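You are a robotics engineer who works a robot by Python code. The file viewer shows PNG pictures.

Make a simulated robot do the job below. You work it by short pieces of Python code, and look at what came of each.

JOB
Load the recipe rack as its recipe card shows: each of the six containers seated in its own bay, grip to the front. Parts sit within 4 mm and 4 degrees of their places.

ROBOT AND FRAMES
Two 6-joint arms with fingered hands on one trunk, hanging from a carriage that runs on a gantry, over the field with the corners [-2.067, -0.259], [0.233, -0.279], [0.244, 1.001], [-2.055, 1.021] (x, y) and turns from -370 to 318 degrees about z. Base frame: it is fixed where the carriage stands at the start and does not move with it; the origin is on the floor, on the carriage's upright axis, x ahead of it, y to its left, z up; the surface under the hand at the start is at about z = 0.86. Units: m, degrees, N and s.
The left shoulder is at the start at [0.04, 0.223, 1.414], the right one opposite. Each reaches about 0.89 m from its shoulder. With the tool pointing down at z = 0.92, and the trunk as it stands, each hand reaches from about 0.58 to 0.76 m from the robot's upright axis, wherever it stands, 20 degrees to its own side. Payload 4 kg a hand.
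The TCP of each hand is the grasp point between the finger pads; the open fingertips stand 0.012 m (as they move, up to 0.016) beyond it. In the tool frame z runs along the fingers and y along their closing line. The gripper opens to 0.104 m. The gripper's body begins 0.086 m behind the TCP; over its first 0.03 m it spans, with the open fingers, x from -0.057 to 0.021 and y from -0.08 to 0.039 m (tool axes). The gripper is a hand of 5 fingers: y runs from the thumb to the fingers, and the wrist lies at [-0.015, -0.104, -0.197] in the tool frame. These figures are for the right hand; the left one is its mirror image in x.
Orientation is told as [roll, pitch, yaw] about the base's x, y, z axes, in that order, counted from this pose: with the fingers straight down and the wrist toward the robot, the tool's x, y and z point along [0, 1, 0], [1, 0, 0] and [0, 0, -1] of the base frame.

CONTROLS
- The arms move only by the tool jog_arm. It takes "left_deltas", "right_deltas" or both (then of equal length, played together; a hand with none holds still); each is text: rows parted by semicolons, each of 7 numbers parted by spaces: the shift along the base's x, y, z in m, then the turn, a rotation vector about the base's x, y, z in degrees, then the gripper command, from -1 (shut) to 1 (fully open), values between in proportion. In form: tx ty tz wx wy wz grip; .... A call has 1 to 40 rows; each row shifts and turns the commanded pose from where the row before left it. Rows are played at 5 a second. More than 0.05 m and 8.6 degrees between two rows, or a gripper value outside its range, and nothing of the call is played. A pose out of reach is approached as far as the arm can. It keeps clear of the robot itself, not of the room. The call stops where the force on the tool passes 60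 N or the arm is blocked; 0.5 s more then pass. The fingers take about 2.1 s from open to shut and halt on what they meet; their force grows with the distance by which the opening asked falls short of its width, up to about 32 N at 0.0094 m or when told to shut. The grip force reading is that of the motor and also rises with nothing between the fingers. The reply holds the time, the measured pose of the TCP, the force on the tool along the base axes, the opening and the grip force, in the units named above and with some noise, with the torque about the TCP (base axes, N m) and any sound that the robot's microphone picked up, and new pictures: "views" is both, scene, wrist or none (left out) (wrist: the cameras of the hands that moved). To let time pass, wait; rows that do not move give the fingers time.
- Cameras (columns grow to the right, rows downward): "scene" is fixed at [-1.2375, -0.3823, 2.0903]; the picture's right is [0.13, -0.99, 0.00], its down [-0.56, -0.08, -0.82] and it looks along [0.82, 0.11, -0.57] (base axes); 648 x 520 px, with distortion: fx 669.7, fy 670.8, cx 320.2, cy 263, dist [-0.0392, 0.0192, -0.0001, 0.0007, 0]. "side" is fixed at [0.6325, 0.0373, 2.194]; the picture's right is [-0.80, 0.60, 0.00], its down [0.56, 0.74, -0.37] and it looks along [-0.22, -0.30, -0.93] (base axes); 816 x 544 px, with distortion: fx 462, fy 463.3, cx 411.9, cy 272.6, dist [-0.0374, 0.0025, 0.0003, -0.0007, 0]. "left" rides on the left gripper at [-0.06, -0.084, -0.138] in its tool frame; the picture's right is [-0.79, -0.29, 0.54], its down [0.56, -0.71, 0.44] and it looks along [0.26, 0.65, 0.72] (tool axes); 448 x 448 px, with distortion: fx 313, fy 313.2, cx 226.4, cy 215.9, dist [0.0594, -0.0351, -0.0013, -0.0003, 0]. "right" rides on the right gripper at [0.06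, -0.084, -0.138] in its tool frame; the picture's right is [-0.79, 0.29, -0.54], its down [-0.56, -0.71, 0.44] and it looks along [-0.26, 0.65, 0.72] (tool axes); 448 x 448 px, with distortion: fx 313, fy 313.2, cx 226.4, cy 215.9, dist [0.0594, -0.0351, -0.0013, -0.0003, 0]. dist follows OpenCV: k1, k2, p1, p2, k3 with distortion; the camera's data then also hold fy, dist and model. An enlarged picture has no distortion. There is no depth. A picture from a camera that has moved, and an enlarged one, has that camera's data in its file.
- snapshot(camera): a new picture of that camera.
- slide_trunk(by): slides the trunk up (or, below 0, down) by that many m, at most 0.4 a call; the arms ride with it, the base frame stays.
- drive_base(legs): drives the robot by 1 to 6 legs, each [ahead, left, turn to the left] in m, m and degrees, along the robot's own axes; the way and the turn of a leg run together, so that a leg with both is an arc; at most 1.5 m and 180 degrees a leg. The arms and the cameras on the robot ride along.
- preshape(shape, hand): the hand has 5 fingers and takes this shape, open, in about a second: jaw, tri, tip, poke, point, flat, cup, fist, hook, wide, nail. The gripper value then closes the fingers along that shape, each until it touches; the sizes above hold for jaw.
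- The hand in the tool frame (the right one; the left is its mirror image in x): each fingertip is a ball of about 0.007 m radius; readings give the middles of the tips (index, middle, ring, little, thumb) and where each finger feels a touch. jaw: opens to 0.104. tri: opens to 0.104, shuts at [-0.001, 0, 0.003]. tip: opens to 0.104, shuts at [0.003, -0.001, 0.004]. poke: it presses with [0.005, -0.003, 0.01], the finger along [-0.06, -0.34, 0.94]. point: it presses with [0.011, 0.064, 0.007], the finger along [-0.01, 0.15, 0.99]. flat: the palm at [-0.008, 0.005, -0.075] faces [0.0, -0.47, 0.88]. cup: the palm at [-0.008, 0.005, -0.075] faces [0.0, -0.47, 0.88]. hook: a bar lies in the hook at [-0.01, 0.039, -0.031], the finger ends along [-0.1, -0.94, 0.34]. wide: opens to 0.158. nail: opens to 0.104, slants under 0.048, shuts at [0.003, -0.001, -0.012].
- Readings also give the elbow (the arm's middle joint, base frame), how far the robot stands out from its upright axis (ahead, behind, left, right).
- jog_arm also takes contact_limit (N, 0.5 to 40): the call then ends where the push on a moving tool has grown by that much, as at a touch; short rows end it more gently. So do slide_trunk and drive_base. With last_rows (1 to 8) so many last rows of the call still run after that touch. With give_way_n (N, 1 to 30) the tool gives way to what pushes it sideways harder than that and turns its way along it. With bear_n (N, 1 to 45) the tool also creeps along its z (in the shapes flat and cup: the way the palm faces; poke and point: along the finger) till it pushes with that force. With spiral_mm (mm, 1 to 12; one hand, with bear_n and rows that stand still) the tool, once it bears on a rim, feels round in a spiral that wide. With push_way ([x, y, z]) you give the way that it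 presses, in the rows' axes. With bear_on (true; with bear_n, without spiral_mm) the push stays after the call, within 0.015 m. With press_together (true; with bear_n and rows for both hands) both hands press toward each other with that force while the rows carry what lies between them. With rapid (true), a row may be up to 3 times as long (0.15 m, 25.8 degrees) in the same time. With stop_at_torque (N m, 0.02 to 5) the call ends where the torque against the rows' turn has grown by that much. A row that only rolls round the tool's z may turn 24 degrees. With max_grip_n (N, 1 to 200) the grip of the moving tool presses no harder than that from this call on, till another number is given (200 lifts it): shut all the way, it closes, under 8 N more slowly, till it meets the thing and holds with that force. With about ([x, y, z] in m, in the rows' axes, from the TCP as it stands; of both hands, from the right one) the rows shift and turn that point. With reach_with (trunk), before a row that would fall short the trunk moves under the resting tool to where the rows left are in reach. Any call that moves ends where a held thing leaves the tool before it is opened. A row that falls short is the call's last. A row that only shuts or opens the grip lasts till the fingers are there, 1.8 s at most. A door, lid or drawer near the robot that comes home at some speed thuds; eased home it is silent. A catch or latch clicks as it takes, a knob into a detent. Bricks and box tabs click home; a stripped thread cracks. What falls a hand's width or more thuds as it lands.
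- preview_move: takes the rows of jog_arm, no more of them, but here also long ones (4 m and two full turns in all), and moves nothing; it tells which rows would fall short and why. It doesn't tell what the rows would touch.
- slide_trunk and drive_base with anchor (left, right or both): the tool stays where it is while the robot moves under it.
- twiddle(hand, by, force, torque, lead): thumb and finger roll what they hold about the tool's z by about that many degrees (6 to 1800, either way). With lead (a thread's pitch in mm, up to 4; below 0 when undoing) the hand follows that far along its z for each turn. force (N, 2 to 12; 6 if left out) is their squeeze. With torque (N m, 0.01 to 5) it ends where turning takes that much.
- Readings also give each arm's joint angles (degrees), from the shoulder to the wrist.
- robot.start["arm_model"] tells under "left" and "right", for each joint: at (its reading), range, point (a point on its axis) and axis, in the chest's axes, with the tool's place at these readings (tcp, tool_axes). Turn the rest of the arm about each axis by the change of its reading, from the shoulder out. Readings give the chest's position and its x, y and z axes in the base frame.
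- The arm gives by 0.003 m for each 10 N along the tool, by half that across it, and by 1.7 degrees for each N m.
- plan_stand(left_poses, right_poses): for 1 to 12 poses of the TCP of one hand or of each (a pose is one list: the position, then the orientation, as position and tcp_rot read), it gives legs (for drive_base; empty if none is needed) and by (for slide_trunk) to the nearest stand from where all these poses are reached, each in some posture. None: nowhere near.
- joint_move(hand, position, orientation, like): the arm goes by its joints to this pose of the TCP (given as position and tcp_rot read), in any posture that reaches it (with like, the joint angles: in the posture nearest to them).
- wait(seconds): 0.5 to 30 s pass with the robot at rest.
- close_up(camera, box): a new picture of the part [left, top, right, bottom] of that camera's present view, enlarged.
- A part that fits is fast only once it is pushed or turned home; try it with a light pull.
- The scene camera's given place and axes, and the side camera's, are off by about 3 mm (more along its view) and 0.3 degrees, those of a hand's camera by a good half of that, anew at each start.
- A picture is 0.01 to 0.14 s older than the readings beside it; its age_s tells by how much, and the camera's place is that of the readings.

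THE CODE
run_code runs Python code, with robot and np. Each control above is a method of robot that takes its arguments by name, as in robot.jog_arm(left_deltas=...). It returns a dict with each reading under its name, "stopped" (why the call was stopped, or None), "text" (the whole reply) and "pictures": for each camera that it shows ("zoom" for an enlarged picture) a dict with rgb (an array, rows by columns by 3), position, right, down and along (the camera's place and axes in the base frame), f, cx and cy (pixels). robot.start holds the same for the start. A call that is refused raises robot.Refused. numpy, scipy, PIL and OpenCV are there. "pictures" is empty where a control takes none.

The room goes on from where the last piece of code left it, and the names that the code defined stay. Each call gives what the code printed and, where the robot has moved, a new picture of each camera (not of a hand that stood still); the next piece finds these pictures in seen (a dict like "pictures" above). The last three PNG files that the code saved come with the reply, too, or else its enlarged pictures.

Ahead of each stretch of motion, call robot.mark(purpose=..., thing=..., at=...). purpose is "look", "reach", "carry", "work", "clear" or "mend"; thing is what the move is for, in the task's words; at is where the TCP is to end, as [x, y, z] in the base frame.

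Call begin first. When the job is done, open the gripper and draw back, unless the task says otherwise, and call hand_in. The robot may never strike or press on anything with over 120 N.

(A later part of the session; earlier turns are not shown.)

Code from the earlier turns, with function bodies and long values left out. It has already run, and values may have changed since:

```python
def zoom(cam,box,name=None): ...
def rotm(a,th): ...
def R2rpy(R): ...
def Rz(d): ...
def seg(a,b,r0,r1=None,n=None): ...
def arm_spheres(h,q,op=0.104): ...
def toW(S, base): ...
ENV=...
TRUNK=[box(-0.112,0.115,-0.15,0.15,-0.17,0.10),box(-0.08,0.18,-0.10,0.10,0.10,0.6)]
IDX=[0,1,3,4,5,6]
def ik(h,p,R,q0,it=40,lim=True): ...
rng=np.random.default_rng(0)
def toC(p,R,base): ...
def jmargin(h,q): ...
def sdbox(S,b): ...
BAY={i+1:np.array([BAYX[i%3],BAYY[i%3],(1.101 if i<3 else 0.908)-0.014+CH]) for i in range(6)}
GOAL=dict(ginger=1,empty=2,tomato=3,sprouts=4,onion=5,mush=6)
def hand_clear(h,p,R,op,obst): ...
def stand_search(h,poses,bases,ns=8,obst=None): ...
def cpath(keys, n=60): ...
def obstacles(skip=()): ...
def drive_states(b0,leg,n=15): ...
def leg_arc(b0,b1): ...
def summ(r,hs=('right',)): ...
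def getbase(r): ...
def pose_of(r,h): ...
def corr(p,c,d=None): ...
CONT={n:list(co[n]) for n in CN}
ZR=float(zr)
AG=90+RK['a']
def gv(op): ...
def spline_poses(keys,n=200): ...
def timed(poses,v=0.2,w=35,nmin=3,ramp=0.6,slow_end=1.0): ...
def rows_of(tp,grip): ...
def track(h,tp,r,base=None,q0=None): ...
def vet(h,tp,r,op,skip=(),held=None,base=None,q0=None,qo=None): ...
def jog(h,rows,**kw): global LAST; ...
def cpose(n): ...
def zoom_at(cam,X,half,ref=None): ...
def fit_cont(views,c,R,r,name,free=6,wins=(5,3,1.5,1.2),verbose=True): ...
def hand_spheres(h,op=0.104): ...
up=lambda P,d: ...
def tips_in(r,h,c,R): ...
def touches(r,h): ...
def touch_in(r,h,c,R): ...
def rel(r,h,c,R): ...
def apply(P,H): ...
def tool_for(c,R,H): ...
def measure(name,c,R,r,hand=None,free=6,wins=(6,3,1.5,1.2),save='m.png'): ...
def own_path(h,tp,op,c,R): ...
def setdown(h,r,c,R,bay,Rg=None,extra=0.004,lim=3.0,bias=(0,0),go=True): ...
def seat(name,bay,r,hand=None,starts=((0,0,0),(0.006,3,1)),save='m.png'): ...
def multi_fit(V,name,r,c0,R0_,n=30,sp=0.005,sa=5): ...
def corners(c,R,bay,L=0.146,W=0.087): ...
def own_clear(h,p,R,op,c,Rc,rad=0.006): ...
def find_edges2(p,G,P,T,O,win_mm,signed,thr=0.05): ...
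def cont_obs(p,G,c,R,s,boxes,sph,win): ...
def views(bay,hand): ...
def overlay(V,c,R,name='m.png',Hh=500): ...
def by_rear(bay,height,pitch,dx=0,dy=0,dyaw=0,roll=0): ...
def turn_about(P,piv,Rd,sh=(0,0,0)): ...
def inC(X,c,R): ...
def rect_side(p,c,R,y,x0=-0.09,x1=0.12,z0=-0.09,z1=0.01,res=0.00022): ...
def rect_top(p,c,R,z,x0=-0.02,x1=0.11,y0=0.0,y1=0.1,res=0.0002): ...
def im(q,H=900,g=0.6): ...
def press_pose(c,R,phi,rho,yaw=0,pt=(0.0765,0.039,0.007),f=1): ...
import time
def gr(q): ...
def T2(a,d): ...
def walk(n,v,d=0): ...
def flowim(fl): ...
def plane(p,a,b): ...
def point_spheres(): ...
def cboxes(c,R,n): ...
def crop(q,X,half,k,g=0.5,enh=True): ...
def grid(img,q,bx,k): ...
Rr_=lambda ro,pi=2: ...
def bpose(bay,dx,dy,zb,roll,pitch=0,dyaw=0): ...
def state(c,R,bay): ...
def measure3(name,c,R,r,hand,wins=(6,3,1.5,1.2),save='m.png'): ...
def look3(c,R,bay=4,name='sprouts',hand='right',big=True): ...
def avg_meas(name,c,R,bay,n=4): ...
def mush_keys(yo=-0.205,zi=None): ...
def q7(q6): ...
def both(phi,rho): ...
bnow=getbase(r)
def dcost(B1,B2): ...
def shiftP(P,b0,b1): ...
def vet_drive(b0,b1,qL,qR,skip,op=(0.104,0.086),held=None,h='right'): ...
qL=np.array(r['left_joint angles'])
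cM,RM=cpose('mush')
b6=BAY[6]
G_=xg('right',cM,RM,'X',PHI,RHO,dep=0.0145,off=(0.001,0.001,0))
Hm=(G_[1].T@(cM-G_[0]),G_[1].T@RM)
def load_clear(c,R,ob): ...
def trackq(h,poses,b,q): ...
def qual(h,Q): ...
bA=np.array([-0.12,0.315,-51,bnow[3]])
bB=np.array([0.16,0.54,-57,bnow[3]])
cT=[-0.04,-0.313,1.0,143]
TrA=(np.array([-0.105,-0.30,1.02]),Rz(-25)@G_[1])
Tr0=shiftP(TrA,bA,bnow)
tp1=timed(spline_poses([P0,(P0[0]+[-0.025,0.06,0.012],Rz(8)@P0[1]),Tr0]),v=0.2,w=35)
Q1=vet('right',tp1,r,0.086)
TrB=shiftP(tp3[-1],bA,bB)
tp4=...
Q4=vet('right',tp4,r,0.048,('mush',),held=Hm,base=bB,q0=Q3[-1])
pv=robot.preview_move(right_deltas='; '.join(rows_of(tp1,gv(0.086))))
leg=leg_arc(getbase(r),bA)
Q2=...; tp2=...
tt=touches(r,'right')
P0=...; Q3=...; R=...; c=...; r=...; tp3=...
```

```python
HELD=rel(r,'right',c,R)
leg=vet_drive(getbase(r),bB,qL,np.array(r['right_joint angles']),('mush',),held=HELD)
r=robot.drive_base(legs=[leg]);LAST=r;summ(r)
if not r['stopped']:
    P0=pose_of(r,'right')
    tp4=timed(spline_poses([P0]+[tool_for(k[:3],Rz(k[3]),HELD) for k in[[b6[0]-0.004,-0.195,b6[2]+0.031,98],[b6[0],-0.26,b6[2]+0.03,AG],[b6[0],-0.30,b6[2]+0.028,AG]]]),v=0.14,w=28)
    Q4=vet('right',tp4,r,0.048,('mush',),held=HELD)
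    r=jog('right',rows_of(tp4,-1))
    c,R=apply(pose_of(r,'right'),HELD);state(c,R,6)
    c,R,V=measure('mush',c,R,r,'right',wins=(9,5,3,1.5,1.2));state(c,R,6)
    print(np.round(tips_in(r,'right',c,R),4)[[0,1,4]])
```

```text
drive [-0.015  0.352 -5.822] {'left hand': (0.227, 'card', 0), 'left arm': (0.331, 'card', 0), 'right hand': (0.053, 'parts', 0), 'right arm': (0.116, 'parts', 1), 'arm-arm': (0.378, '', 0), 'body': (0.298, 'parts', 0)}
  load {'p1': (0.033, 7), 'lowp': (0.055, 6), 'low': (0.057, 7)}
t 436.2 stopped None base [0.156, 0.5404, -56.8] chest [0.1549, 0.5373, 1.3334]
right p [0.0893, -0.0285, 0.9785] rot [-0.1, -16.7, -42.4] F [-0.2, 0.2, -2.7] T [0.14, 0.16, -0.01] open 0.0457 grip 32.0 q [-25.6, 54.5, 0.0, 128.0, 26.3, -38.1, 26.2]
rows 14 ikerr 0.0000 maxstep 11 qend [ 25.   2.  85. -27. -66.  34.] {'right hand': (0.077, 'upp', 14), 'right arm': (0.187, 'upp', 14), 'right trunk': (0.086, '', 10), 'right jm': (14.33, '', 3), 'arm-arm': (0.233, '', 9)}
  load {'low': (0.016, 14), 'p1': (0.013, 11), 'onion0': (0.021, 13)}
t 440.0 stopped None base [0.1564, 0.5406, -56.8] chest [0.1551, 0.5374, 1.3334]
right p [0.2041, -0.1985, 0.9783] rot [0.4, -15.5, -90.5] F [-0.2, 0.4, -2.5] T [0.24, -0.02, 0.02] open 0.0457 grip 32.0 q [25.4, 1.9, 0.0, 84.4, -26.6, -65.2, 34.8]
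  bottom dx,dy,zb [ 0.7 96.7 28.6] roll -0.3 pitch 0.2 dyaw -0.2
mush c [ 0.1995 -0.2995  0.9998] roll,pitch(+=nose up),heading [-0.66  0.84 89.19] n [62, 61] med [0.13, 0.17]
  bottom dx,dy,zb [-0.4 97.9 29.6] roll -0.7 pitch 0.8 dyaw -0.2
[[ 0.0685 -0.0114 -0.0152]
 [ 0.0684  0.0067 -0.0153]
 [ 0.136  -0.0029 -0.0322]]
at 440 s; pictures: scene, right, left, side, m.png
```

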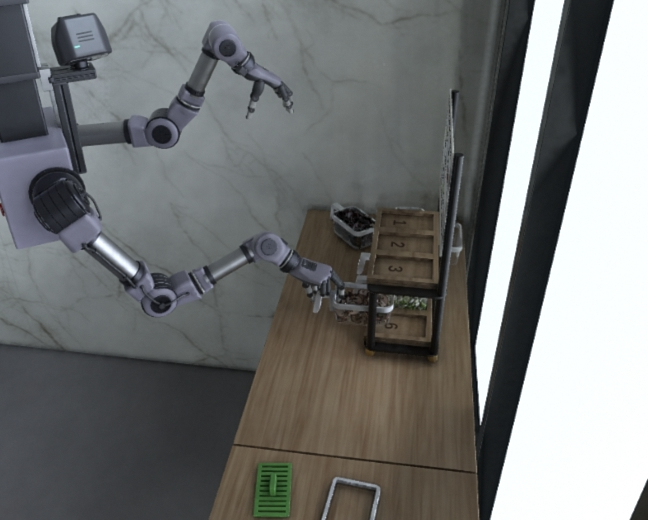

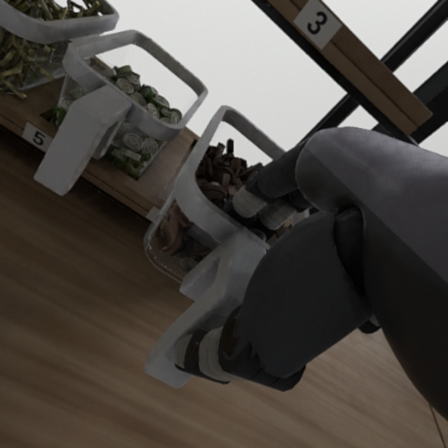

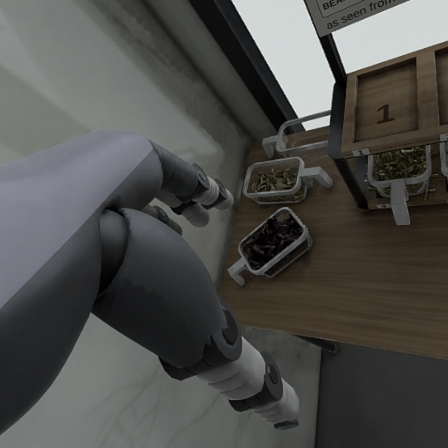

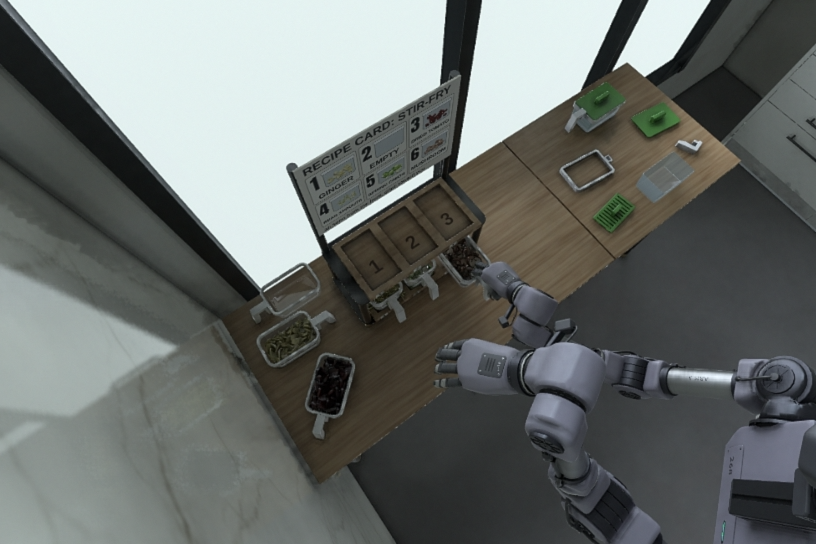

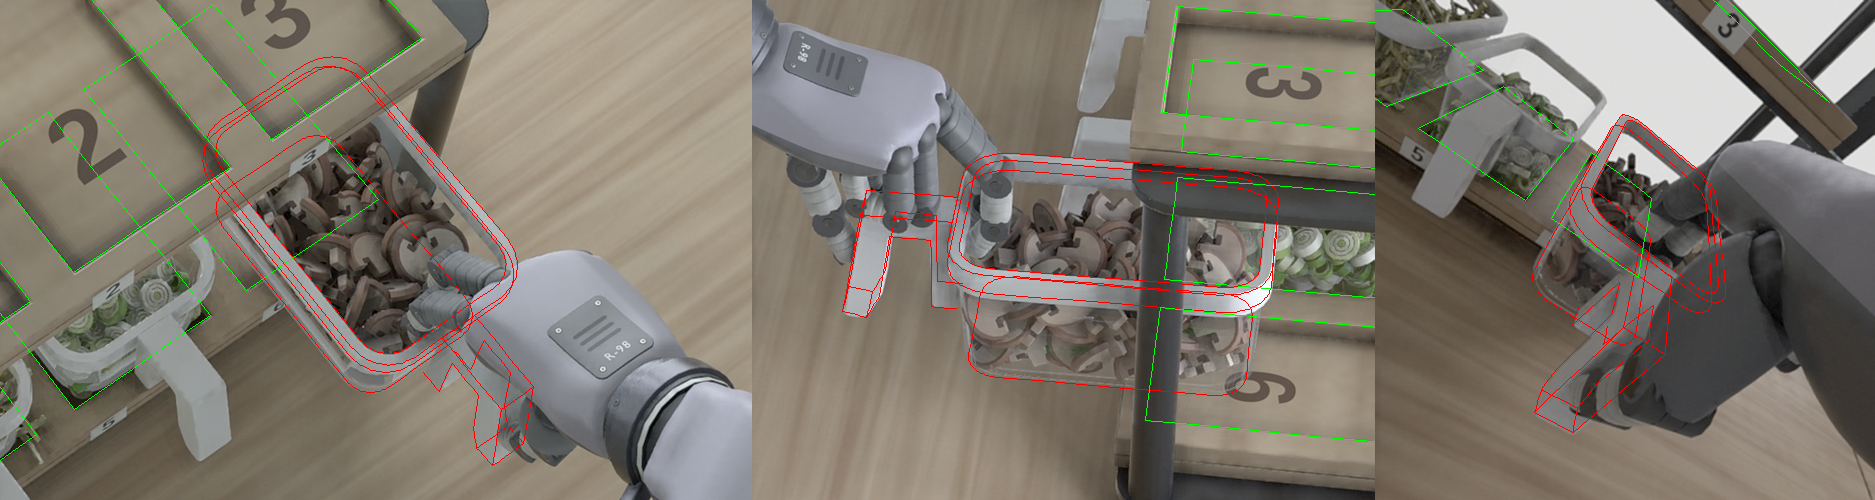

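```python
HELD=rel(r,'right',c,R);P0=pose_of(r,'right')
tp=timed(spline_poses([P0]+[tool_for(*bpose(6,*a),HELD) for a in[(0,0.04,0.023,0,0.8),(0,0.0,0.018,0,0.4)]]),v=0.09,w=15)
Q=vet('right',tp,r,0.048,('mush',),held=HELD)
r=jog('right',rows_of(tp,-1))
c,R=apply(pose_of(r,'right'),HELD);state(c,R,6)
c,R,V=measure('mush',c,R,r,'right',wins=(7,4,2,1.2));state(c,R,6);corners(c,R,6)
```

```text
rows 9 ikerr 0.0000 maxstep 5 qend [ 41.   7.  55. -24. -52.  38.] {'right hand': (0.005, 'upp', 9), 'right arm': (0.087, 'upp', 9), 'right trunk': (0.101, '', 0), 'right jm': (24.758, '', 0), 'arm-arm': (0.269, '', 9)}
  load {'low': (0.005, 8), 'p1': (0.012, 0), 'onion0': (0.014, 9), 'lowp': (0.026, 8), 'p3': (0.026, 9)}
t 442.0 stopped None base [0.1564, 0.5406, -56.8] chest [0.1552, 0.5375, 1.3334]
right p [0.2042, -0.296, 0.9665] rot [-0.6, -15.2, -90.1] F [-0.2, -0.1, -2.7] T [0.21, -0.05, 0.01] open 0.0451 grip 32.2 q [41.1, 6.9, 0.0, 54.6, -24.8, -51.9, 38.3]
  bottom dx,dy,zb [-1.   0.7 17.3] roll 0.3 pitch 0.5 dyaw -0.1
mush c [ 0.2021 -0.3975  0.988 ] roll,pitch(+=nose up),heading [ 0.04  0.69 90.28] n [28, 44] med [0.15, 0.22]
  bottom dx,dy,zb [ 1.3  0.1 17.8] roll 0.0 pitch 0.7 dyaw 0.9
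    rear -x over the edge by x -2.7 y -3.1, height 17.0
    rear +x over the edge by x -2.3 y -1.8, height 16.9
    nose -x over the edge by x -4.9 y -2.0, height 18.8
    nose +x over the edge by x -0.1 y -3.4, height 18.7
at 442 s; pictures: scene, right, side, m.png
```

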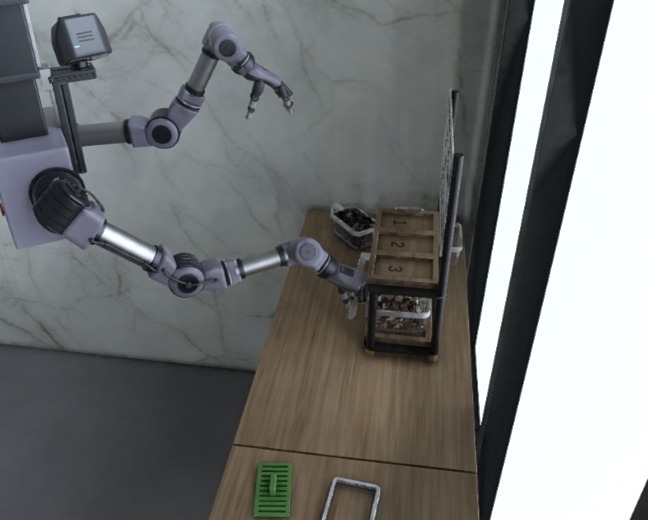

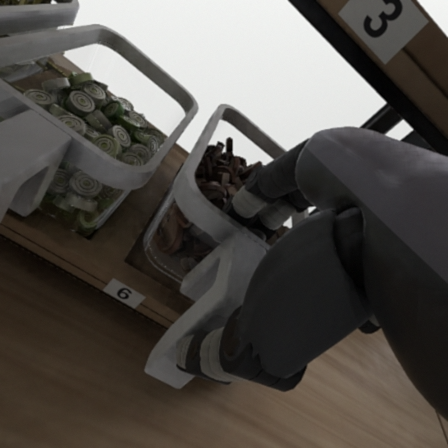

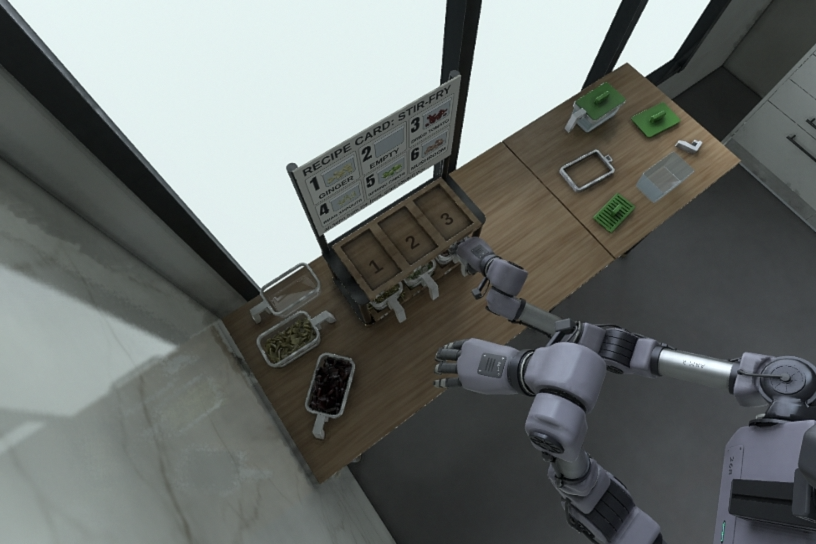

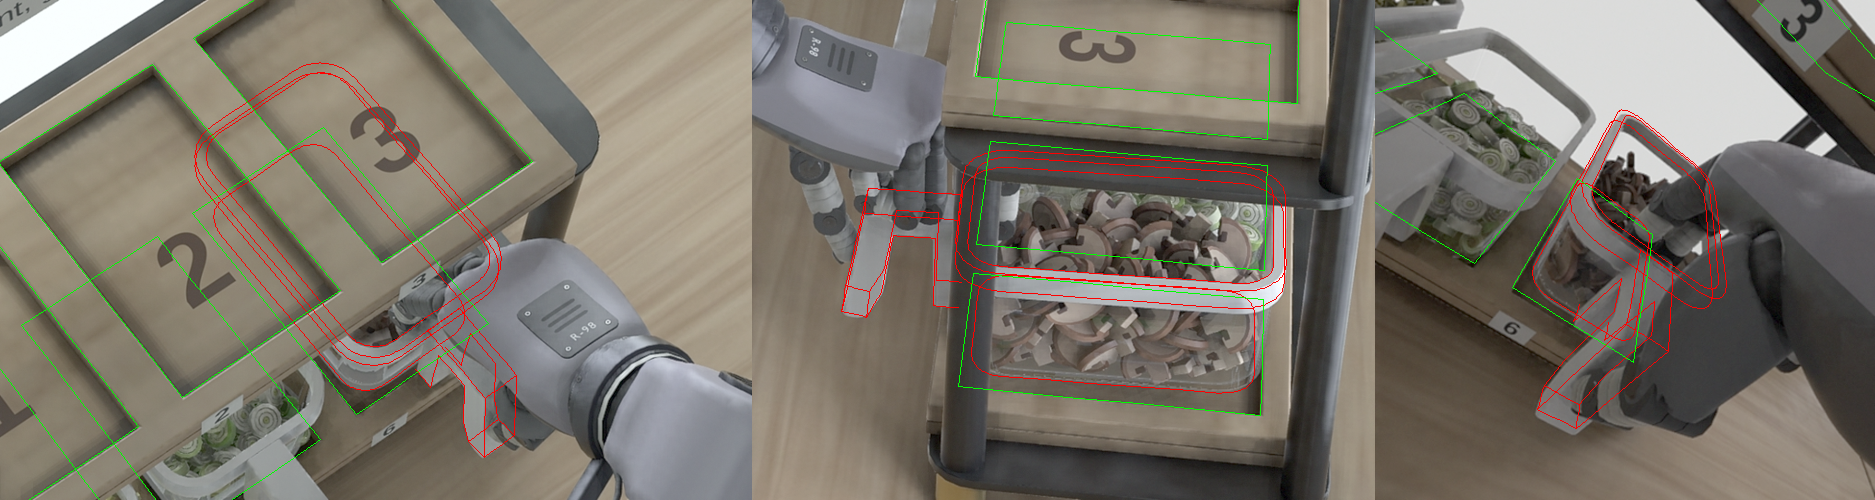

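```python
c,R=bpose(6,0.0006,0.0001,0.0178,0,0.6,0.45)
r,HELD=setdown('right',r,c,R,6,extra=0.002,lim=3.5)
c,R=apply(pose_of(r,'right'),HELD);state(c,R,6)
c,R,V=measure('mush',c,R,r,'right',wins=(7,4,2,1.2));state(c,R,6);corners(c,R,6)
```

```text
t 443.8 stopped stopped in row 5 (right hand): the force on the tool changed by as much as was asked; the commanded pose now lies on the row's line, as far along as the tool got base [0.1564, 0.5406, -56.8] chest [0.1552, 0.5374, 1.3334]
right p [0.2033, -0.2958, 0.952] rot [-0.5, -14.6, -90.1] F [-0.5, 1.3, -1.6] T [0.2, -0.04, -0.03] open 0.0453 grip 31.9 q [41.3, 7.0, 0.0, 51.9, -25.2, -49.8, 39.5]
bottom - bay [-0.0002  0.0008  0.0022]
  bottom dx,dy,zb [-0.2  0.8  2.2] roll -0.1 pitch -0.0 dyaw 0.5
mush c [ 0.2013 -0.398   0.9729] roll,pitch(+=nose up),heading [-0.07  0.47 90.27] n [33, 58] med [0.21, 0.2]
  bottom dx,dy,zb [ 0.7 -0.1  2.7] roll -0.1 pitch 0.5 dyaw 0.9
    rear -x over the edge by x -2.1 y -3.3, height 2.1
    rear +x over the edge by x -2.9 y -2.0, height 2.2
    nose -x over the edge by x -4.3 y -1.8, height 3.3
    nose +x over the edge by x -0.7 y -3.1, height 3.4
at 444 s; pictures: scene, right, side, m.png
```

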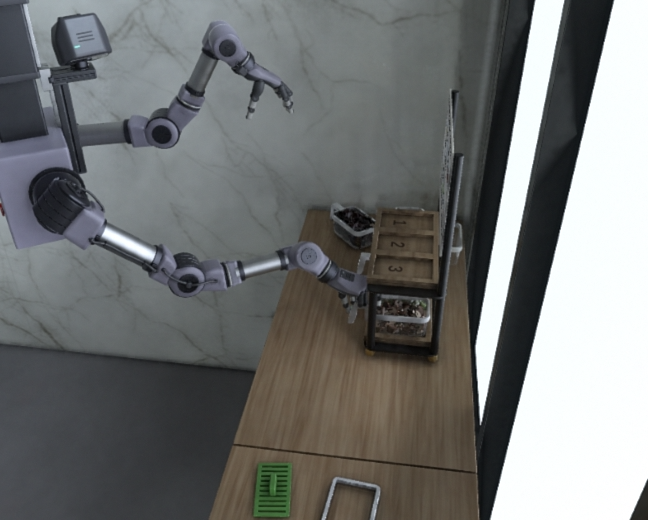

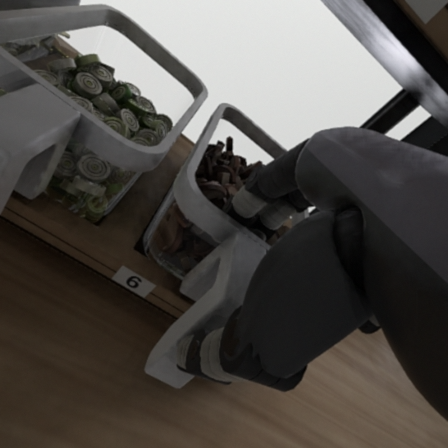

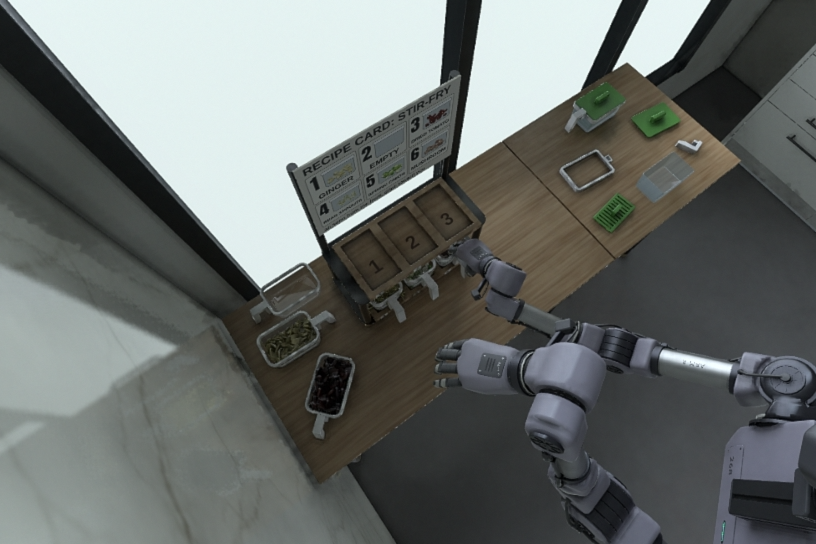

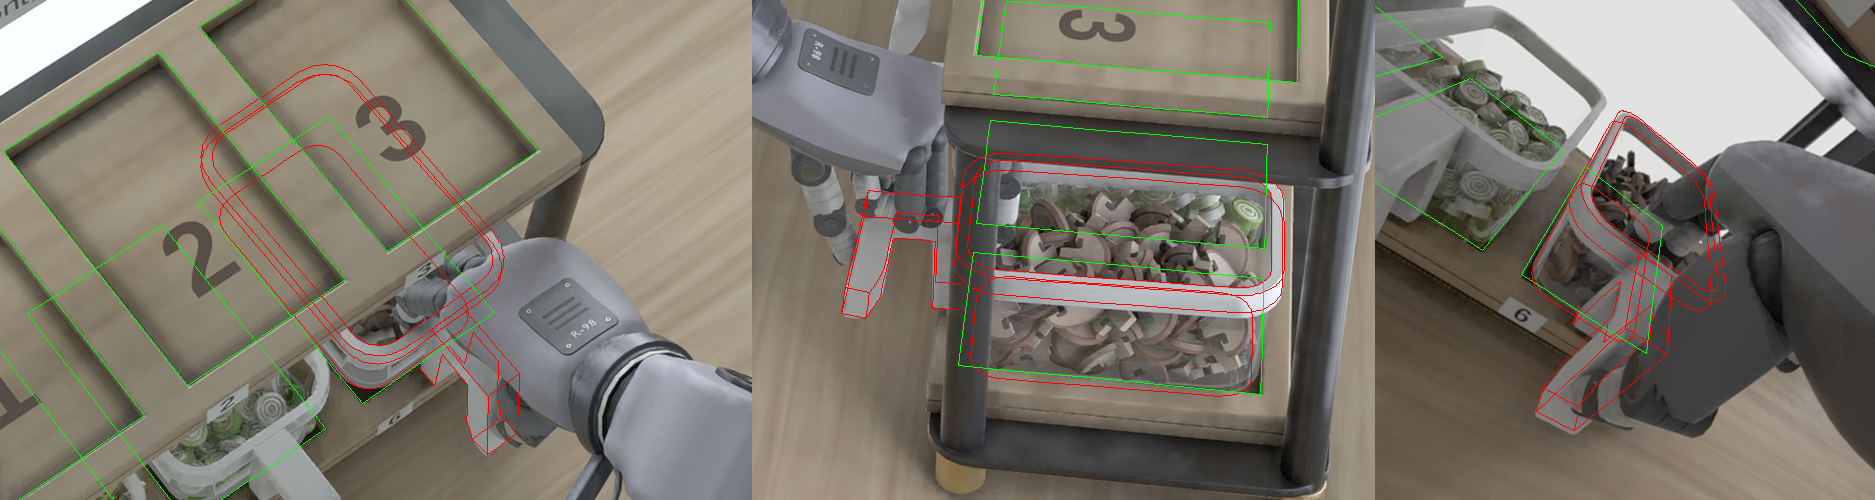

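```python
cMs,RMs=c.copy(),R.copy()
CONT['mush']=[0.2012,-0.398,90.0,0.970]
def wpose(h,c,a,s,phi=0,rho=0,xc=0.005,dep=0.008):
    # closing line across the container; s=+1: fingers on the +y side of the container
    Rc=Rz(a) if np.isscalar(a) else a
    y=np.array([0,s,0.]);z=np.array([0,0,-1.]);Rt=np.array([np.cross(y,z),y,z]).T
    Rt=Rt@rotm([1,0,0],np.radians(-phi))@rotm([0,1,0],np.radians(rho))
    return np.array(c)+Rc@(np.array([xc,0,-dep])-Rt@[0,0,0.003]),Rc@Rt
for n in('ginger','tomato','empty'):
    for s in(1,-1): print(n,s,np.round(R2rpy(wpose('left',*cpose(n),s,8,10)[1])),np.round(R2rpy(wpose('left',BAY[GOAL[n]],AG,s,8,10)[1])))
gb=np.array([[x,y,a,z] for x in np.arange(-0.32,0.23,0.06) for y in np.arange(-0.1,0.6,0.06) for a in np.arange(-150,41,10) for z in(1.334,1.42,1.51,1.6)])
obU=obstacles()
def trunk_ok(B):
    V=np.array([[i,j,k,0] for i in(-0.112,0,0.115) for j in(-0.3,-0.15,0,0.15,0.3) for k in(-0.17,0.0)],float)
    return min(sdbox(toW(V,B),bb).min() for bb in(ENV['card'],ENV['upp'],ENV['wall']))>0.06
gb=gb[[trunk_ok(B) for B in gb]];print(len(gb))
SS={}
t0=time.time()
for n,xc in(('ginger',0.0),('tomato',0.005),('empty',0.103)):
  for h in('left','right'):
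    for s in(1,-1):
        c_,R_=cpose(n);b_=BAY[GOAL[n]]
        s1=stand_search(h,[wpose(h,c_+[0,0,dz],R_,s,xc=xc) for dz in(0,0.08,0.16)],gb,5,ENV)
        s2=stand_search(h,[wpose(h,b_+[0,0,dz],AG,s,xc=xc) for dz in(0,0.06)],gb,5,ENV)
        SS[n,h,s]=(s1,s2)
        f=lambda s_:np.where((s_['mg']>14)&(s_['cl']>0.015)&(s_['sc']>0.025)&(np.abs(s_['Qs'][:,5])>22)&(np.abs(s_['Qe'][:,5])>20))[0]
        print(n,h,s,len(f(s1)),len(f(s2)),round(time.time()-t0))
```

```text
ginger 1 [ 10.  -8. -93.] [ 10.  -8. 179.]
ginger -1 [10. -8. 87.] [10. -8. -1.]
tomato 1 [ 10.  -8. 130.] [ 10.  -8. 179.]
tomato -1 [ 10.  -8. -50.] [10. -8. -1.]
empty 1 [10. -8. 89.] [ 10.  -8. 179.]
empty -1 [ 10.  -8. -91.] [10. -8. -1.]
9592
ginger left 1 209 221 9
ginger left -1 1 256 23
ginger right 1 48 3 27
ginger right -1 0 553 33
tomato left 1 2 322 49
tomato left -1 489 151 70
tomato right 1 7 22 78
tomato right -1 368 715 89
empty left 1 0 419 98
empty left -1 94 333 108
empty right 1 0 37 119
empty right -1 11 1049 132
at 444 s; pictures: none, as the robot has not moved
```

```python
def list_pairs(key,k=8,start=None,SSd=None,gbb=None,mgmin=14):
    s1,s2=(SSd or SS)[key];g=gb if gbb is None else gbb
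    f=lambda s_:np.where((s_['mg']>mgmin)&(s_['cl']>0.015)&(s_['sc']>0.025)&(np.abs(s_['Qs'][:,5])>22)&(np.abs(s_['Qe'][:,5])>20))[0]
    o1,o2=f(s1),f(s2)
    if len(o1)==0 or len(o2)==0: print(key,'none');return
    B1=g[s1['bi'][o1]][:,None];B2=g[s2['bi'][o2]][None];Q1=s1['Qe'][o1][:,None];Q2=s2['Qe'][o2][None]
    dq=np.abs(Q1-Q2).max(2);same=Q1[...,5]*Q2[...,5]>0;d=dcost(B1,B2)
    cost=d+0.15*(d>0.13)+dq/200+10*~same-np.minimum(np.minimum(s1['mg'][o1][:,None],s2['mg'][o2][None]),28)/100
    if start is not None: cost=cost+dcost(start,B1)
    print(key);seen_=set()
    for f_ in np.argsort(cost.ravel())[:600]:
        i,j=np.unravel_index(f_,cost.shape)
        if i in seen_: continue
        seen_.add(i);cc=cost[i,j];i=o1[i];j=o2[j]
        print('  %.2f'%cc,np.round(g[s1['bi'][i]],2),np.round(g[s2['bi'][j]],2),'mg %.0f %.0f'%(s1['mg'][i],s2['mg'][j]),np.round(s1['Qs'][i][IDX]).astype(int),np.round(s1['Qe'][i][IDX]).astype(int),np.round(s2['Qe'][j][IDX]).astype(int),np.round(s2['Qs'][j][IDX]).astype(int))
        if len(seen_)>=k:break
np.set_printoptions(linewidth=220)
list_pairs(('ginger','left',1));list_pairs(('tomato','left',-1));list_pairs(('empty','left',-1));list_pairs(('tomato','right',-1),start=getbase(r));list_pairs(('empty','right',-1),5)
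```

```text
('ginger', 'left', 1)
  -0.01 [  0.04  -0.04 -90.     1.51] [  0.04  -0.04 -90.     1.51] mg 27 27 [  8  49  42  89 -43 -61] [-39  91  78 134 -20 -46] [ -6  83 117 115 -73 -70] [ -5  68 114 103 -80 -70]
  0.02 [ -0.02  -0.1  -80.     1.33] [  0.04  -0.1  -80.     1.33] mg 38 31 [ 10  62  40 -81  59 109] [-10  86  57 -56  57 121] [-14 116 105 -29  72  80] [-22 114 106 -32  65  77]
  0.04 [  0.1   -0.1  -80.     1.51] [  0.1  -0.1 -90.    1.6] mg 40 37 [  1  44  45 -84  41 104] [-21  71  75 -74  35 132] [-18  65 105 -81  73  94] [-15  53  98 -91  78  88]
  0.04 [  0.04   0.08 -90.     1.42] [   0.04    0.08 -100.      1.42] mg 31 24 [ 34  46  33  67 -53 -53] [ 18  62  69  72 -63 -24] [ 14  79 102 117 -91 -63] [  8  76 101 112 -87 -68]
  0.06 [  0.16   0.02 -90.     1.6 ] [   0.16    0.02 -100.      1.6 ] mg 34 24 [ 17  32  36  72 -34 -59] [ -9  49  86  56 -41  -9] [ -7  56 120  88 -79 -56] [ -7  45 113  79 -83 -63]
  0.07 [  0.1    0.08 -90.     1.42] [   0.1     0.08 -100.      1.42] mg 58 22 [ 14  46  63  62 -51 -29] [  5  66  86  71 -57  -8] [ 19  70 110 110 -93 -52] [ 12  67 109 104 -89 -57]
  0.07 [   0.22    0.2  -100.      1.51] [   0.22    0.14 -110.      1.51] mg 38 29 [ 25  34  40  51 -38 -31] [ 11  48  79  48 -56  -1] [ 10  59 112  93 -86 -46] [  7  52 109  85 -85 -52]
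  0.07 [  0.04  -0.1  -80.     1.51] [  0.04  -0.04 -90.     1.51] mg 47 27 [ 11  44  49  79 -47 -59] [-14  71  85  88 -40 -27] [ -6  83 117 115 -73 -70] [ -5  68 114 103 -80 -70]
('tomato', 'left', -1)
  0.40 [  -0.02    0.32 -100.      1.42] [  -0.08    0.32 -100.      1.51] mg 15 14 [ 37  47  17  35 -33   4] [  6  68  66  47 -55  35] [  60    2   38  -36 -101   91] [ 58   2  30 -36 -93  97]
  0.50 [   0.1     0.32 -100.      1.51] [   0.04    0.32 -110.      1.6 ] mg 42 15 [ 14  36  44  13 -34  40] [ -3  55  82  26 -58  54] [  52    2   38  -35 -100  105] [ 54   2  22 -34 -89 112]
  0.50 [   0.22    0.32 -100.      1.6 ] [   0.04    0.32 -110.      1.6 ] mg 27 15 [ 19  21  29 -17 -24  62] [  1  33  82   3 -60  55] [  52    2   38  -35 -100  105] [ 54   2  22 -34 -89 112]
  0.50 [   0.1     0.38 -110.      1.51] [   0.04    0.32 -110.      1.6 ] mg 18 15 [ 23  41  20  23 -25  32] [-15  67  75  36 -47  65] [  52    2   38  -35 -100  105] [ 54   2  22 -34 -89 112]
  0.51 [   0.16    0.38 -100.      1.51] [  -0.08    0.32 -100.      1.51] mg 31 14 [ 27  28  33   1 -34  43] [ 15  40  75  13 -66  46] [  60    2   38  -36 -101   91] [ 58   2  30 -36 -93  97]
  0.52 [  0.04   0.26 -90.     1.51] [  -0.08    0.32 -100.      1.51] mg 31 14 [ 26  32  33  18 -30  21] [ 10  47  76  25 -59  36] [  60    2   38  -36 -101   91] [ 58   2  30 -36 -93  97]
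  0.53 [   0.16    0.32 -100.      1.51] [   0.04    0.32 -110.      1.6 ] mg 50 15 [  8  32  57   4 -42  50] [ -3  50  91  19 -65  59] [  52    2   38  -35 -100  105] [ 54   2  22 -34 -89 112]
  0.53 [   0.16    0.26 -100.      1.6 ] [   0.04    0.32 -110.      1.6 ] mg 38 15 [  7  27  40  -4 -24  56] [-14  45  87  11 -53  64] [  52    2   38  -35 -100  105] [ 54   2  22 -34 -89 112]
('empty', 'left', -1)
  0.77 [  0.16  -0.1  -70.     1.51] [ -0.14  -0.04 -70.     1.6 ] mg 37 15 [ 35  17  39  42 -47 -48] [ 28  23  78  37 -73 -26] [   2   -6  117  -41 -100   54] [ -2  -5 110 -39 -91  62]
  0.79 [  0.1   -0.1  -70.     1.42] [ -0.14  -0.04 -70.     1.6 ] mg 34 15 [ 39  24  46  43 -59 -44] [ 38  30  73  42 -81 -27] [   2   -6  117  -41 -100   54] [ -2  -5 110 -39 -91  62]
  0.80 [  0.22  -0.1  -70.     1.51] [ -0.14  -0.04 -70.     1.6 ] mg 36 15 [ 24  13  58  32 -51 -36] [ 22  17  88  30 -76 -20] [   2   -6  117  -41 -100   54] [ -2  -5 110 -39 -91  62]
  0.81 [   0.22   -0.04 -100.      1.6 ] [  -0.26    0.32 -100.      1.6 ] mg 39 29 [  9  35  41  67 -27 -40] [-18  54  87  48 -33  12] [ 37  32  51 -11 -86  80] [ 39  30  39 -14 -76  84]
  0.82 [   0.22    0.02 -100.      1.51] [  -0.32    0.32 -100.      1.51] mg 54 26 [  8  39  58  51 -37 -17] [ -9  61  90  53 -45  13] [ 47  39  48  -9 -89  71] [ 45  37  40 -10 -80  75]
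  0.82 [  0.22  -0.04 -70.     1.51] [ -0.14  -0.04 -70.     1.6 ] mg 29 15 [ 41   9  31  33 -42 -44] [ 33  12  74  25 -72 -24] [   2   -6  117  -41 -100   54] [ -2  -5 110 -39 -91  62]
  0.82 [  0.04  -0.1  -70.     1.33] [ -0.14  -0.04 -70.     1.6 ] mg 28 15 [ 51  29  38  44 -66 -48] [ 55  33  59  43 -87 -34] [   2   -6  117  -41 -100   54] [ -2  -5 110 -39 -91  62]
  0.82 [   0.22    0.08 -110.      1.51] [  -0.2     0.38 -110.      1.6 ] mg 40 26 [  9  45  45  64 -33 -23] [-26  76  83  64 -27  23] [ 35  38  50  -7 -89  86] [ 37  35  37 -10 -78  89]
('tomato', 'right', -1)
  0.66 [  0.22   0.44 -30.     1.33] [  0.16   0.44 -30.     1.42] mg 21 22 [ 59   3  23 -12 -47  23] [ 62   3  48  -9 -74  17] [ 41  67  58  81 -93 -54] [ 34  66  56  84 -87 -58]
  0.71 [  0.22   0.44 -20.     1.33] [  0.22   0.44 -30.     1.42] mg 32 26 [ 44  15  50  -3 -60  23] [ 52  17  66  -2 -83  19] [ 29  77  57  96 -89 -58] [ 22  75  55  98 -83 -63]
  0.75 [  0.22   0.44 -20.     1.42] [  0.16   0.44 -30.     1.42] mg 22 22 [ 49  13  24  -8 -40  27] [ 46  16  60  -2 -72  22] [ 41  67  58  81 -93 -54] [ 34  66  56  84 -87 -58]
  0.78 [  0.22   0.38 -30.     1.33] [  0.22   0.38 -40.     1.42] mg 21 24 [ 47  -2  47 -16 -60  24] [ 55  -2  63 -14 -82  18] [ 32  66  77  88 -91 -45] [ 25  64  76  88 -85 -49]
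  0.79 [  0.22   0.38 -30.     1.42] [  0.16   0.44 -30.     1.42] mg 18 22 [ 52  -2  20 -21 -38  33] [ 49  -2  57 -14 -71  21] [ 41  67  58  81 -93 -54] [ 34  66  56  84 -87 -58]
  0.83 [  0.16   0.38 -20.     1.33] [  0.1    0.38 -30.     1.33] mg 29 18 [ 49   6  41 -13 -57  30] [ 56   7  58 -11 -81  23] [ 41  69  80  85 -97 -32] [ 27  73  81  92 -84 -35]
  0.85 [  0.22   0.38 -20.     1.42] [  0.22   0.44 -30.     1.42] mg 32 26 [ 37   9  48 -11 -52  31] [ 40  11  72  -7 -79  24] [ 29  77  57  96 -89 -58] [ 22  75  55  98 -83 -63]
  0.87 [  0.22   0.5  -20.     1.33] [  0.04   0.44 -20.     1.33] mg 17 14 [ 60  18  19  -2 -45  18] [ 60  20  48   1 -74  15] [  56   68   56   71 -101  -46] [ 38  72  60  83 -89 -45]
('empty', 'right', -1)
  0.64 [ 0.16  0.08 10.    1.42] [-0.26  0.08 10.    1.42] mg 21 24 [ 38  31  28 -14 -65  86] [ 33  40  62  -4 -94  78] [ 18  55 117  45 -91  31] [ 11  51 115  39 -84  29]
  0.65 [ 0.22  0.08 10.    1.51] [-0.2   0.14 10.    1.6 ] mg 21 32 [ 30  30  23 -14 -54  94] [ 14  43  71   4 -89  88] [-26  73 112  36 -43  49] [-16  53 105  33 -50  29]
  0.66 [0.22 0.02 0.   1.51] [-0.14  0.14  0.    1.51] mg 19 19 [ 37  16  21 -29 -57  97] [ 28  21  67 -18 -91  80] [-10  69 125  45 -63  38] [ -8  52 120  37 -67  26]
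  0.66 [ 0.16 -0.04 10.    1.51] [-0.2   0.08 10.    1.6 ] mg 19 27 [ 37  19  21 -25 -61 102] [ 26  26  67 -14 -95  87] [-12  51 117  29 -64  36] [-11  40 110  24 -61  27]
  0.67 [ 0.22  0.02 10.    1.51] [-0.14  0.14  0.    1.51] mg 19 19 [ 20  26  43 -14 -67  96] [ 13  37  80  -1 -96  91] [-25  90 125  43 -44  56] [-47 105 116  14 -25  92]
at 444 s; pictures: none, as the robot has not moved
```

```python
_hs_tri=hand_spheres if '_hs_tri' not in globals() else _hs_tri
def hand_spheres(h,op=0.104):
    if op<=0.104: return _hs_tri(h,op)
    f=np.clip((op-0.104)/0.054,0,1);L=lambda a,b:np.array(a)*(1-f)+np.array(b)*f;S=[]
    for xt,xk,dy,dz,m in[(0.0114,0.011,-0.001,0,(0.03,-0.082)),(-0.0104,-0.01,0,0,(0.034,-0.082)),(-0.032,-0.029,0,-0.003,(0.03,-0.081)),(-0.056,-0.048,-0.004,-0.02,(0.02,-0.083))]:
        o=np.array([dy,dz]);tip=L([0.059,0.0035],[0.087,-0.014])+o;dip=L([0.065,-0.013],[0.087,-0.03])+o;pip=L([0.063,-0.043],[0.072,-0.052])+o*[2.5,0.6]
        S+=seg([xt,*tip],[xt,*dip],0.0075,0.0085)+seg([xt,*dip],[xk,*pip],0.0085,0.0095)+seg([xk,*pip],[xk,*m],0.0095,0.0085)
    tip=L([-0.059,0.003],[-0.086,-0.014]);ip=L([-0.051,-0.021],[-0.068,-0.034]);mp=L([-0.038,-0.055],[-0.046,-0.06])
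    S+=seg([0,*tip],[0,*ip],0.008,0.01)+seg([0,*ip],[0,*mp],0.01,0.012)+seg([0,*mp],[0.002,-0.04,-0.10],0.014,0.016)
    S=np.array(S)
    if h=='left': S[:,0]*=-1
    H=_hs_tri(h,0.104);return np.vstack([S,H[H[:,2]<-0.086]])
cT_,RT_=cpose('tomato');b3=BAY[3]
Vt=[zoom_at('side',cT_+[0,0,-0.02],55),zoom_at('scene',cT_+[0,0,-0.02],50)];overlay(Vt,cT_,RT_,'m.png',Hh=640)
def tom_keys(): return [[*cT_,40.5],[cT_[0]-0.002,cT_[1]+0.002,ZR+0.04,40.5],[0.64,-0.19,1.10,48],[0.52,-0.19,1.19,62],[0.36,-0.27,1.225,78],[0.22,-0.37,1.22,88],[b3[0],b3[1],b3[2]+0.03,AG],[*b3,AG]]
C=cpath(tom_keys(),22)
g2=np.array([[x,y,a,z] for x in(0.14,0.18,0.225) for y in np.arange(0.3,0.52,0.025) for a in np.arange(-42,-9,4) for z in(1.334,1.38,1.42,1.46)])
obT=obstacles(('tomato',))
for phi,rho in[(0,0),(-6,0),(6,0),(0,8),(0,-8)]:
    s=stand_search('right',[wpose('right',k[:3],k[3],-1,phi,rho,0.012) for k in C],g2,6,obT)
    ok=np.where((s['cl']>0.008)&(s['sc']>0.02))[0];o=ok[np.argsort(-(np.minimum(s['mg'][ok],26)-s['tr'][ok]/40))][:4];print(phi,rho,len(s['bi']),len(ok))
    for i in o: print('  ',np.round(g2[s['bi'][i]],3),'mg %.0f cl %.3f sc %.3f tr %.0f'%(s['mg'][i],s['cl'][i],s['sc'][i],s['tr'][i]),np.round(s['Qs'][i][IDX]).astype(int),np.round(s['Qe'][i][IDX]).astype(int))
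```

```text
0 0 0 0
-6 0 0 0
6 0 2 2
   [  0.225   0.45  -34.      1.334] mg 9 cl 0.060 sc 0.089 tr 241 [ 61  -1  16 -20 -37  28] [ 48  67  51  84 -97 -61]
   [  0.225   0.425 -38.      1.334] mg 5 cl 0.068 sc 0.075 tr 215 [ 62  -7  13 -25 -36  31] [ 43  65  62  87 -95 -54]
0 8 2 2
   [  0.225   0.425 -34.      1.334] mg 3 cl 0.033 sc 0.094 tr 202 [ 58   0  26  -5 -47  21] [  54   64   50   76 -108  -56]
   [  0.225   0.375 -38.      1.38 ] mg 1 cl 0.044 sc 0.058 tr 210 [ 56  -8  19 -13 -39  27] [ 28  69  72  95 -93 -45]
0 -8 0 0
at 444 s; pictures: m.png
```

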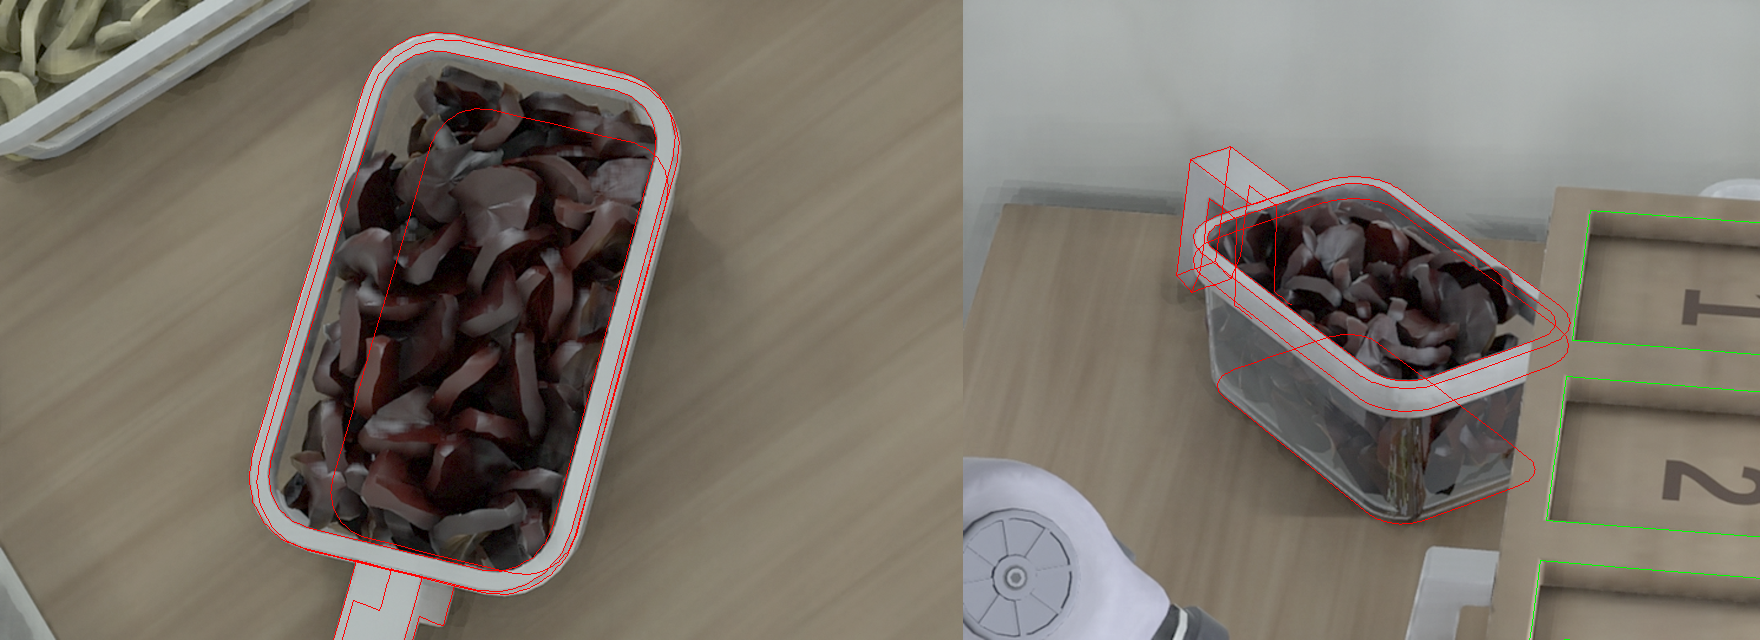

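```python
def qual(h,Q): return min(min(jmargin(h,q) for q in Q),np.abs(Q[:,5]).min()-10,(np.abs(90-Q[:,1])+3).min(),Q[:,3].min()-12)
def arm_clear(h,Q,b,ob,op):
    m=1;t=1
    for q in Q:
        D,p,R=arm_spheres(h,q,op);S=toW(np.vstack([D['up'],D['fo'],D['wr'],D['hand'][::2]]),b)
        m=min(m,min(sdbox(S,bx).min() for bx in ob.values()))
        t=min(t,min(sdbox(np.vstack([D['up'][-2:],D['fo'],D['wr']]),bb).min() for bb in TRUNK))
    return m,t
def legs_of(n,HELD,cT,bA,bB,G,mid=None):
    c0,R0_=cpose(n);a0=CONT[n][2];b=BAY[GOAL[n]]
    K1=[G,up(G,0.035)]+([tool_for(mid[:3],Rz(mid[3]),HELD)] if mid is not None else [])+[tool_for(cT[:3],Rz(cT[3]),HELD)]
    PB=shiftP(K1[-1],bA,bB)
    K2=[PB,tool_for(b+[0,0.012,0.06],Rz(AG),HELD),tool_for(b+[0,0,0.025],Rz(AG),HELD),tool_for(b,Rz(AG),HELD)]
    return K1,K2
def plan(n,h,G,sample,qseed,ob,op,start,T=60,qmax=22):
    c0,R0_=cpose(n);H=(G[1].T@(c0-G[0]),G[1].T@R0_);out=[];t0=time.time();cnt=np.zeros(6,int)
    obL={k:v for k,v in ob.items() if k not in('table','lidbox','parts')}
    obA={k:v for k,v in ob.items() if k in('card','upp','uppp','wall','window','p3','p4') or k[:-1] in('ginger','tomato','empty')}
    while time.time()-t0<T:
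        bA,bB,cT,mid=sample(out);cnt[0]+=1
        q,e=ik(h,*toC(*G,bA),q7(qseed),it=30)
        if e>1e-3 or qual(h,q[None])<8: continue
        cnt[1]+=1
        K1,K2=legs_of(n,H,cT,bA,bB,G,mid)
        p1=spline_poses(K1,9);Qa=trackq(h,p1,bA,q)
        if Qa is None: continue
        cnt[2]+=1
        p2=spline_poses(K2,9);Qb=trackq(h,p2,bB,Qa[-1])
        if Qb is None: continue
        qq=min(qual(h,Qa),qual(h,Qb))
        if qq<5: continue
        cnt[3]+=1
        bA2=np.r_[bA[:3],bB[3]];DS=drive_states(bA2,leg_arc(bA2,bB),6)
        cl=min([load_clear(*apply(P,H),obL) for P in p1[3:]]+[load_clear(*apply(shiftP(K1[-1],bA,s),H),obL) for s in DS]+[load_clear(*apply(P,H),obL)+0.008 for P in p2[:5]])
        if cl<0.022: continue
        cnt[4]+=1
        m1,t1=arm_clear(h,Qa[::2],bA,obA,op);m2,t2=arm_clear(h,Qb[::2],bB,obA,op)
        if min(m1,m2)<0.008 or min(t1,t2)<0.025: continue
        cnt[5]+=1
        pl=sum(np.linalg.norm(np.diff([p for p,_ in pp],axis=0),axis=1).sum() for pp in(p1,p2))+np.linalg.norm(K2[0][0]-K1[-1][0])
        sc=min(qq,qmax)/20-dcost(start,bA)*0.7-dcost(bA,bB)*0.7-0.12*(abs(bA[3]-bB[3])>1e-3)-0.12*(np.abs(bA-bB)[:3].max()>1e-3)-np.abs(np.diff(np.vstack([Qa,Qb]),axis=0)).max(1).sum()/600-pl*0.7
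        out.append((sc,qq,cl,min(m1,m2),bA,bB,np.array(cT),mid,Qa,Qb));out.sort(key=lambda t:-t[0])
    print(cnt)
    for t in out[:6]: print('%.2f q%.0f load %.3f arm %.3f'%t[:4],*[np.round(v,3) for v in t[4:7]],None if t[7] is None else np.round(t[7],2),'\n     ',*[np.round(q[IDX]).astype(int) for q in(t[8][0],t[8][-1],t[9][-1])])
    return out
def sampler(lo,hi,midf=None,samez=0.5):
    lo=np.array(lo,float);hi=np.array(hi,float)
    def f(out):
        if len(out)>3 and rng.random()<0.7:
            t=out[int(rng.integers(0,min(5,len(out))))];v=np.r_[t[4],t[5],t[6]];sz=abs(t[4][3]-t[5][3])<1e-6;v=np.clip(v+rng.normal(0,1,12)*(hi-lo)*0.07,lo,hi)
        else: v=rng.uniform(lo,hi);sz=rng.random()<samez
        if sz: v[7]=v[3]
        return v[:4],v[4:8],v[8:12],(midf(v[8:12]) if midf else None)
    return f
GT=wpose('right',cT_,RT_,-1,3,0,0.012)
OT=plan('tomato','right',GT,sampler([0.14,0.3,-35,1.33, 0.0,0.3,-55,1.36, 0.5,-0.25,1.04,45],[0.225,0.5,-10,1.46, 0.225,0.5,-25,1.6, 0.72,-0.1,1.24,100]),[45,10,45,-10,-55,25],obT,0.105,getbase(r),T=100)
```

```text
[2174 1693 1662 1420  781  781]
-0.24 q22 load 0.029 arm 0.026 [  0.211   0.413 -29.207   1.33 ] [  0.164   0.42  -41.876   1.474] [  0.596  -0.242   1.059 100.   ] None 
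      [ 51   0  39 -16 -52  26] [ 46  23  75  47 -92 -38] [ 46  45  53  67 -88 -63]
-0.24 q22 load 0.031 arm 0.027 [  0.225   0.42  -28.499   1.339] [  0.217   0.418 -43.195   1.47 ] [ 0.622 -0.224  1.074 98.976] None 
      [ 48   2  43 -14 -53  24] [ 45  22  78  45 -92 -35] [ 43  49  54  72 -90 -65]
-0.24 q23 load 0.022 arm 0.027 [  0.216   0.429 -27.011   1.33 ] [  0.179   0.431 -40.098   1.467] [  0.615  -0.228   1.06  100.   ] None 
      [ 49   4  41 -13 -53  24] [ 45  25  75  48 -91 -37] [ 46  49  50  70 -89 -65]
-0.24 q24 load 0.027 arm 0.025 [  0.218   0.417 -29.455   1.33 ] [  0.17    0.418 -37.547   1.476] [ 0.607 -0.249  1.055 97.829] None 
      [ 50   1  40 -15 -53  25] [ 47  23  72  45 -90 -38] [ 34  54  60  79 -84 -59]
-0.24 q22 load 0.032 arm 0.025 [  0.218   0.425 -30.551   1.33 ] [  0.17    0.415 -36.823   1.474] [ 0.632 -0.25   1.063 89.594] None 
      [ 53   0  34 -15 -50  25] [ 52  18  66  36 -85 -33] [ 31  57  62  81 -83 -58]
-0.24 q25 load 0.024 arm 0.026 [  0.22    0.432 -26.696   1.33 ] [  0.191   0.432 -38.082   1.47 ] [  0.608  -0.232   1.059 100.   ] None 
      [ 49   5  43 -12 -54  24] [ 44  28  76  50 -90 -37] [ 40  54  52  76 -87 -64]
at 444 s; pictures: none, as the robot has not moved
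```

```python
cG,RG=cpose('ginger');b1=BAY[1]
for phi,rho,xc in[(3,0,-0.005),(3,8,-0.005),(3,-8,-0.005),(3,-8,-0.012)]:
    GG=wpose('left',cG,RG,1,phi,rho,xc);PG=wpose('left',b1,AG,1,phi,rho,xc)
    print(phi,rho,xc,hand_clear('left',*GG,0.116,{k:v for k,v in obstacles(('ginger',)).items() if k!='table'}),hand_clear('left',*PG,0.116,{k:v for k,v in ENV.items()}),np.round(PG[0]+PG[1]@[0.015,-0.104,-0.197],3))
CONT_bak=dict(CONT);CONT['tomato']=[*b3[:2],AG,b3[2]]
obG=obstacles(('ginger',));CONT.update(CONT_bak)
bTB=np.array([0.19,0.425,-40,1.474])
for rho in(-8,8):
    PG=wpose('left',b1,AG,1,3,rho,-0.005)
    if (PG[0]+PG[1]@[0.015,-0.104,-0.197])[1]>-0.41: RHOG=rho
GG=wpose('left',cG,RG,1,3,RHOG,-0.005)
OG=plan('ginger','left',GG,sampler([0.0,-0.05,-115,1.4, 0.0,-0.05,-125,1.4, 0.6,-0.42,1.05,110],[0.225,0.25,-75,1.6, 0.225,0.25,-85,1.6, 0.74,-0.28,1.25,180],samez=0.7),[14,46,63,62,-51,-29],obG,0.105,bTB,T=120)
```

```text
3 0 -0.005 (0.001, 'empty0') (0.0102, 'card') [ 0.548 -0.422  1.348]
3 8 -0.005 (0.0006, 'empty0') (0.0183, 'card') [ 0.549 -0.394  1.348]
3 -8 -0.005 (0.0017, 'empty0') (-0.0142, 'card') [ 0.548 -0.45   1.344]
3 -8 -0.012 (0.0014, 'empty0') (-0.0197, 'card') [ 0.548 -0.457  1.344]
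[4352 1700  662  159   16    0]
at 444 s; pictures: none, as the robot has not moved
```

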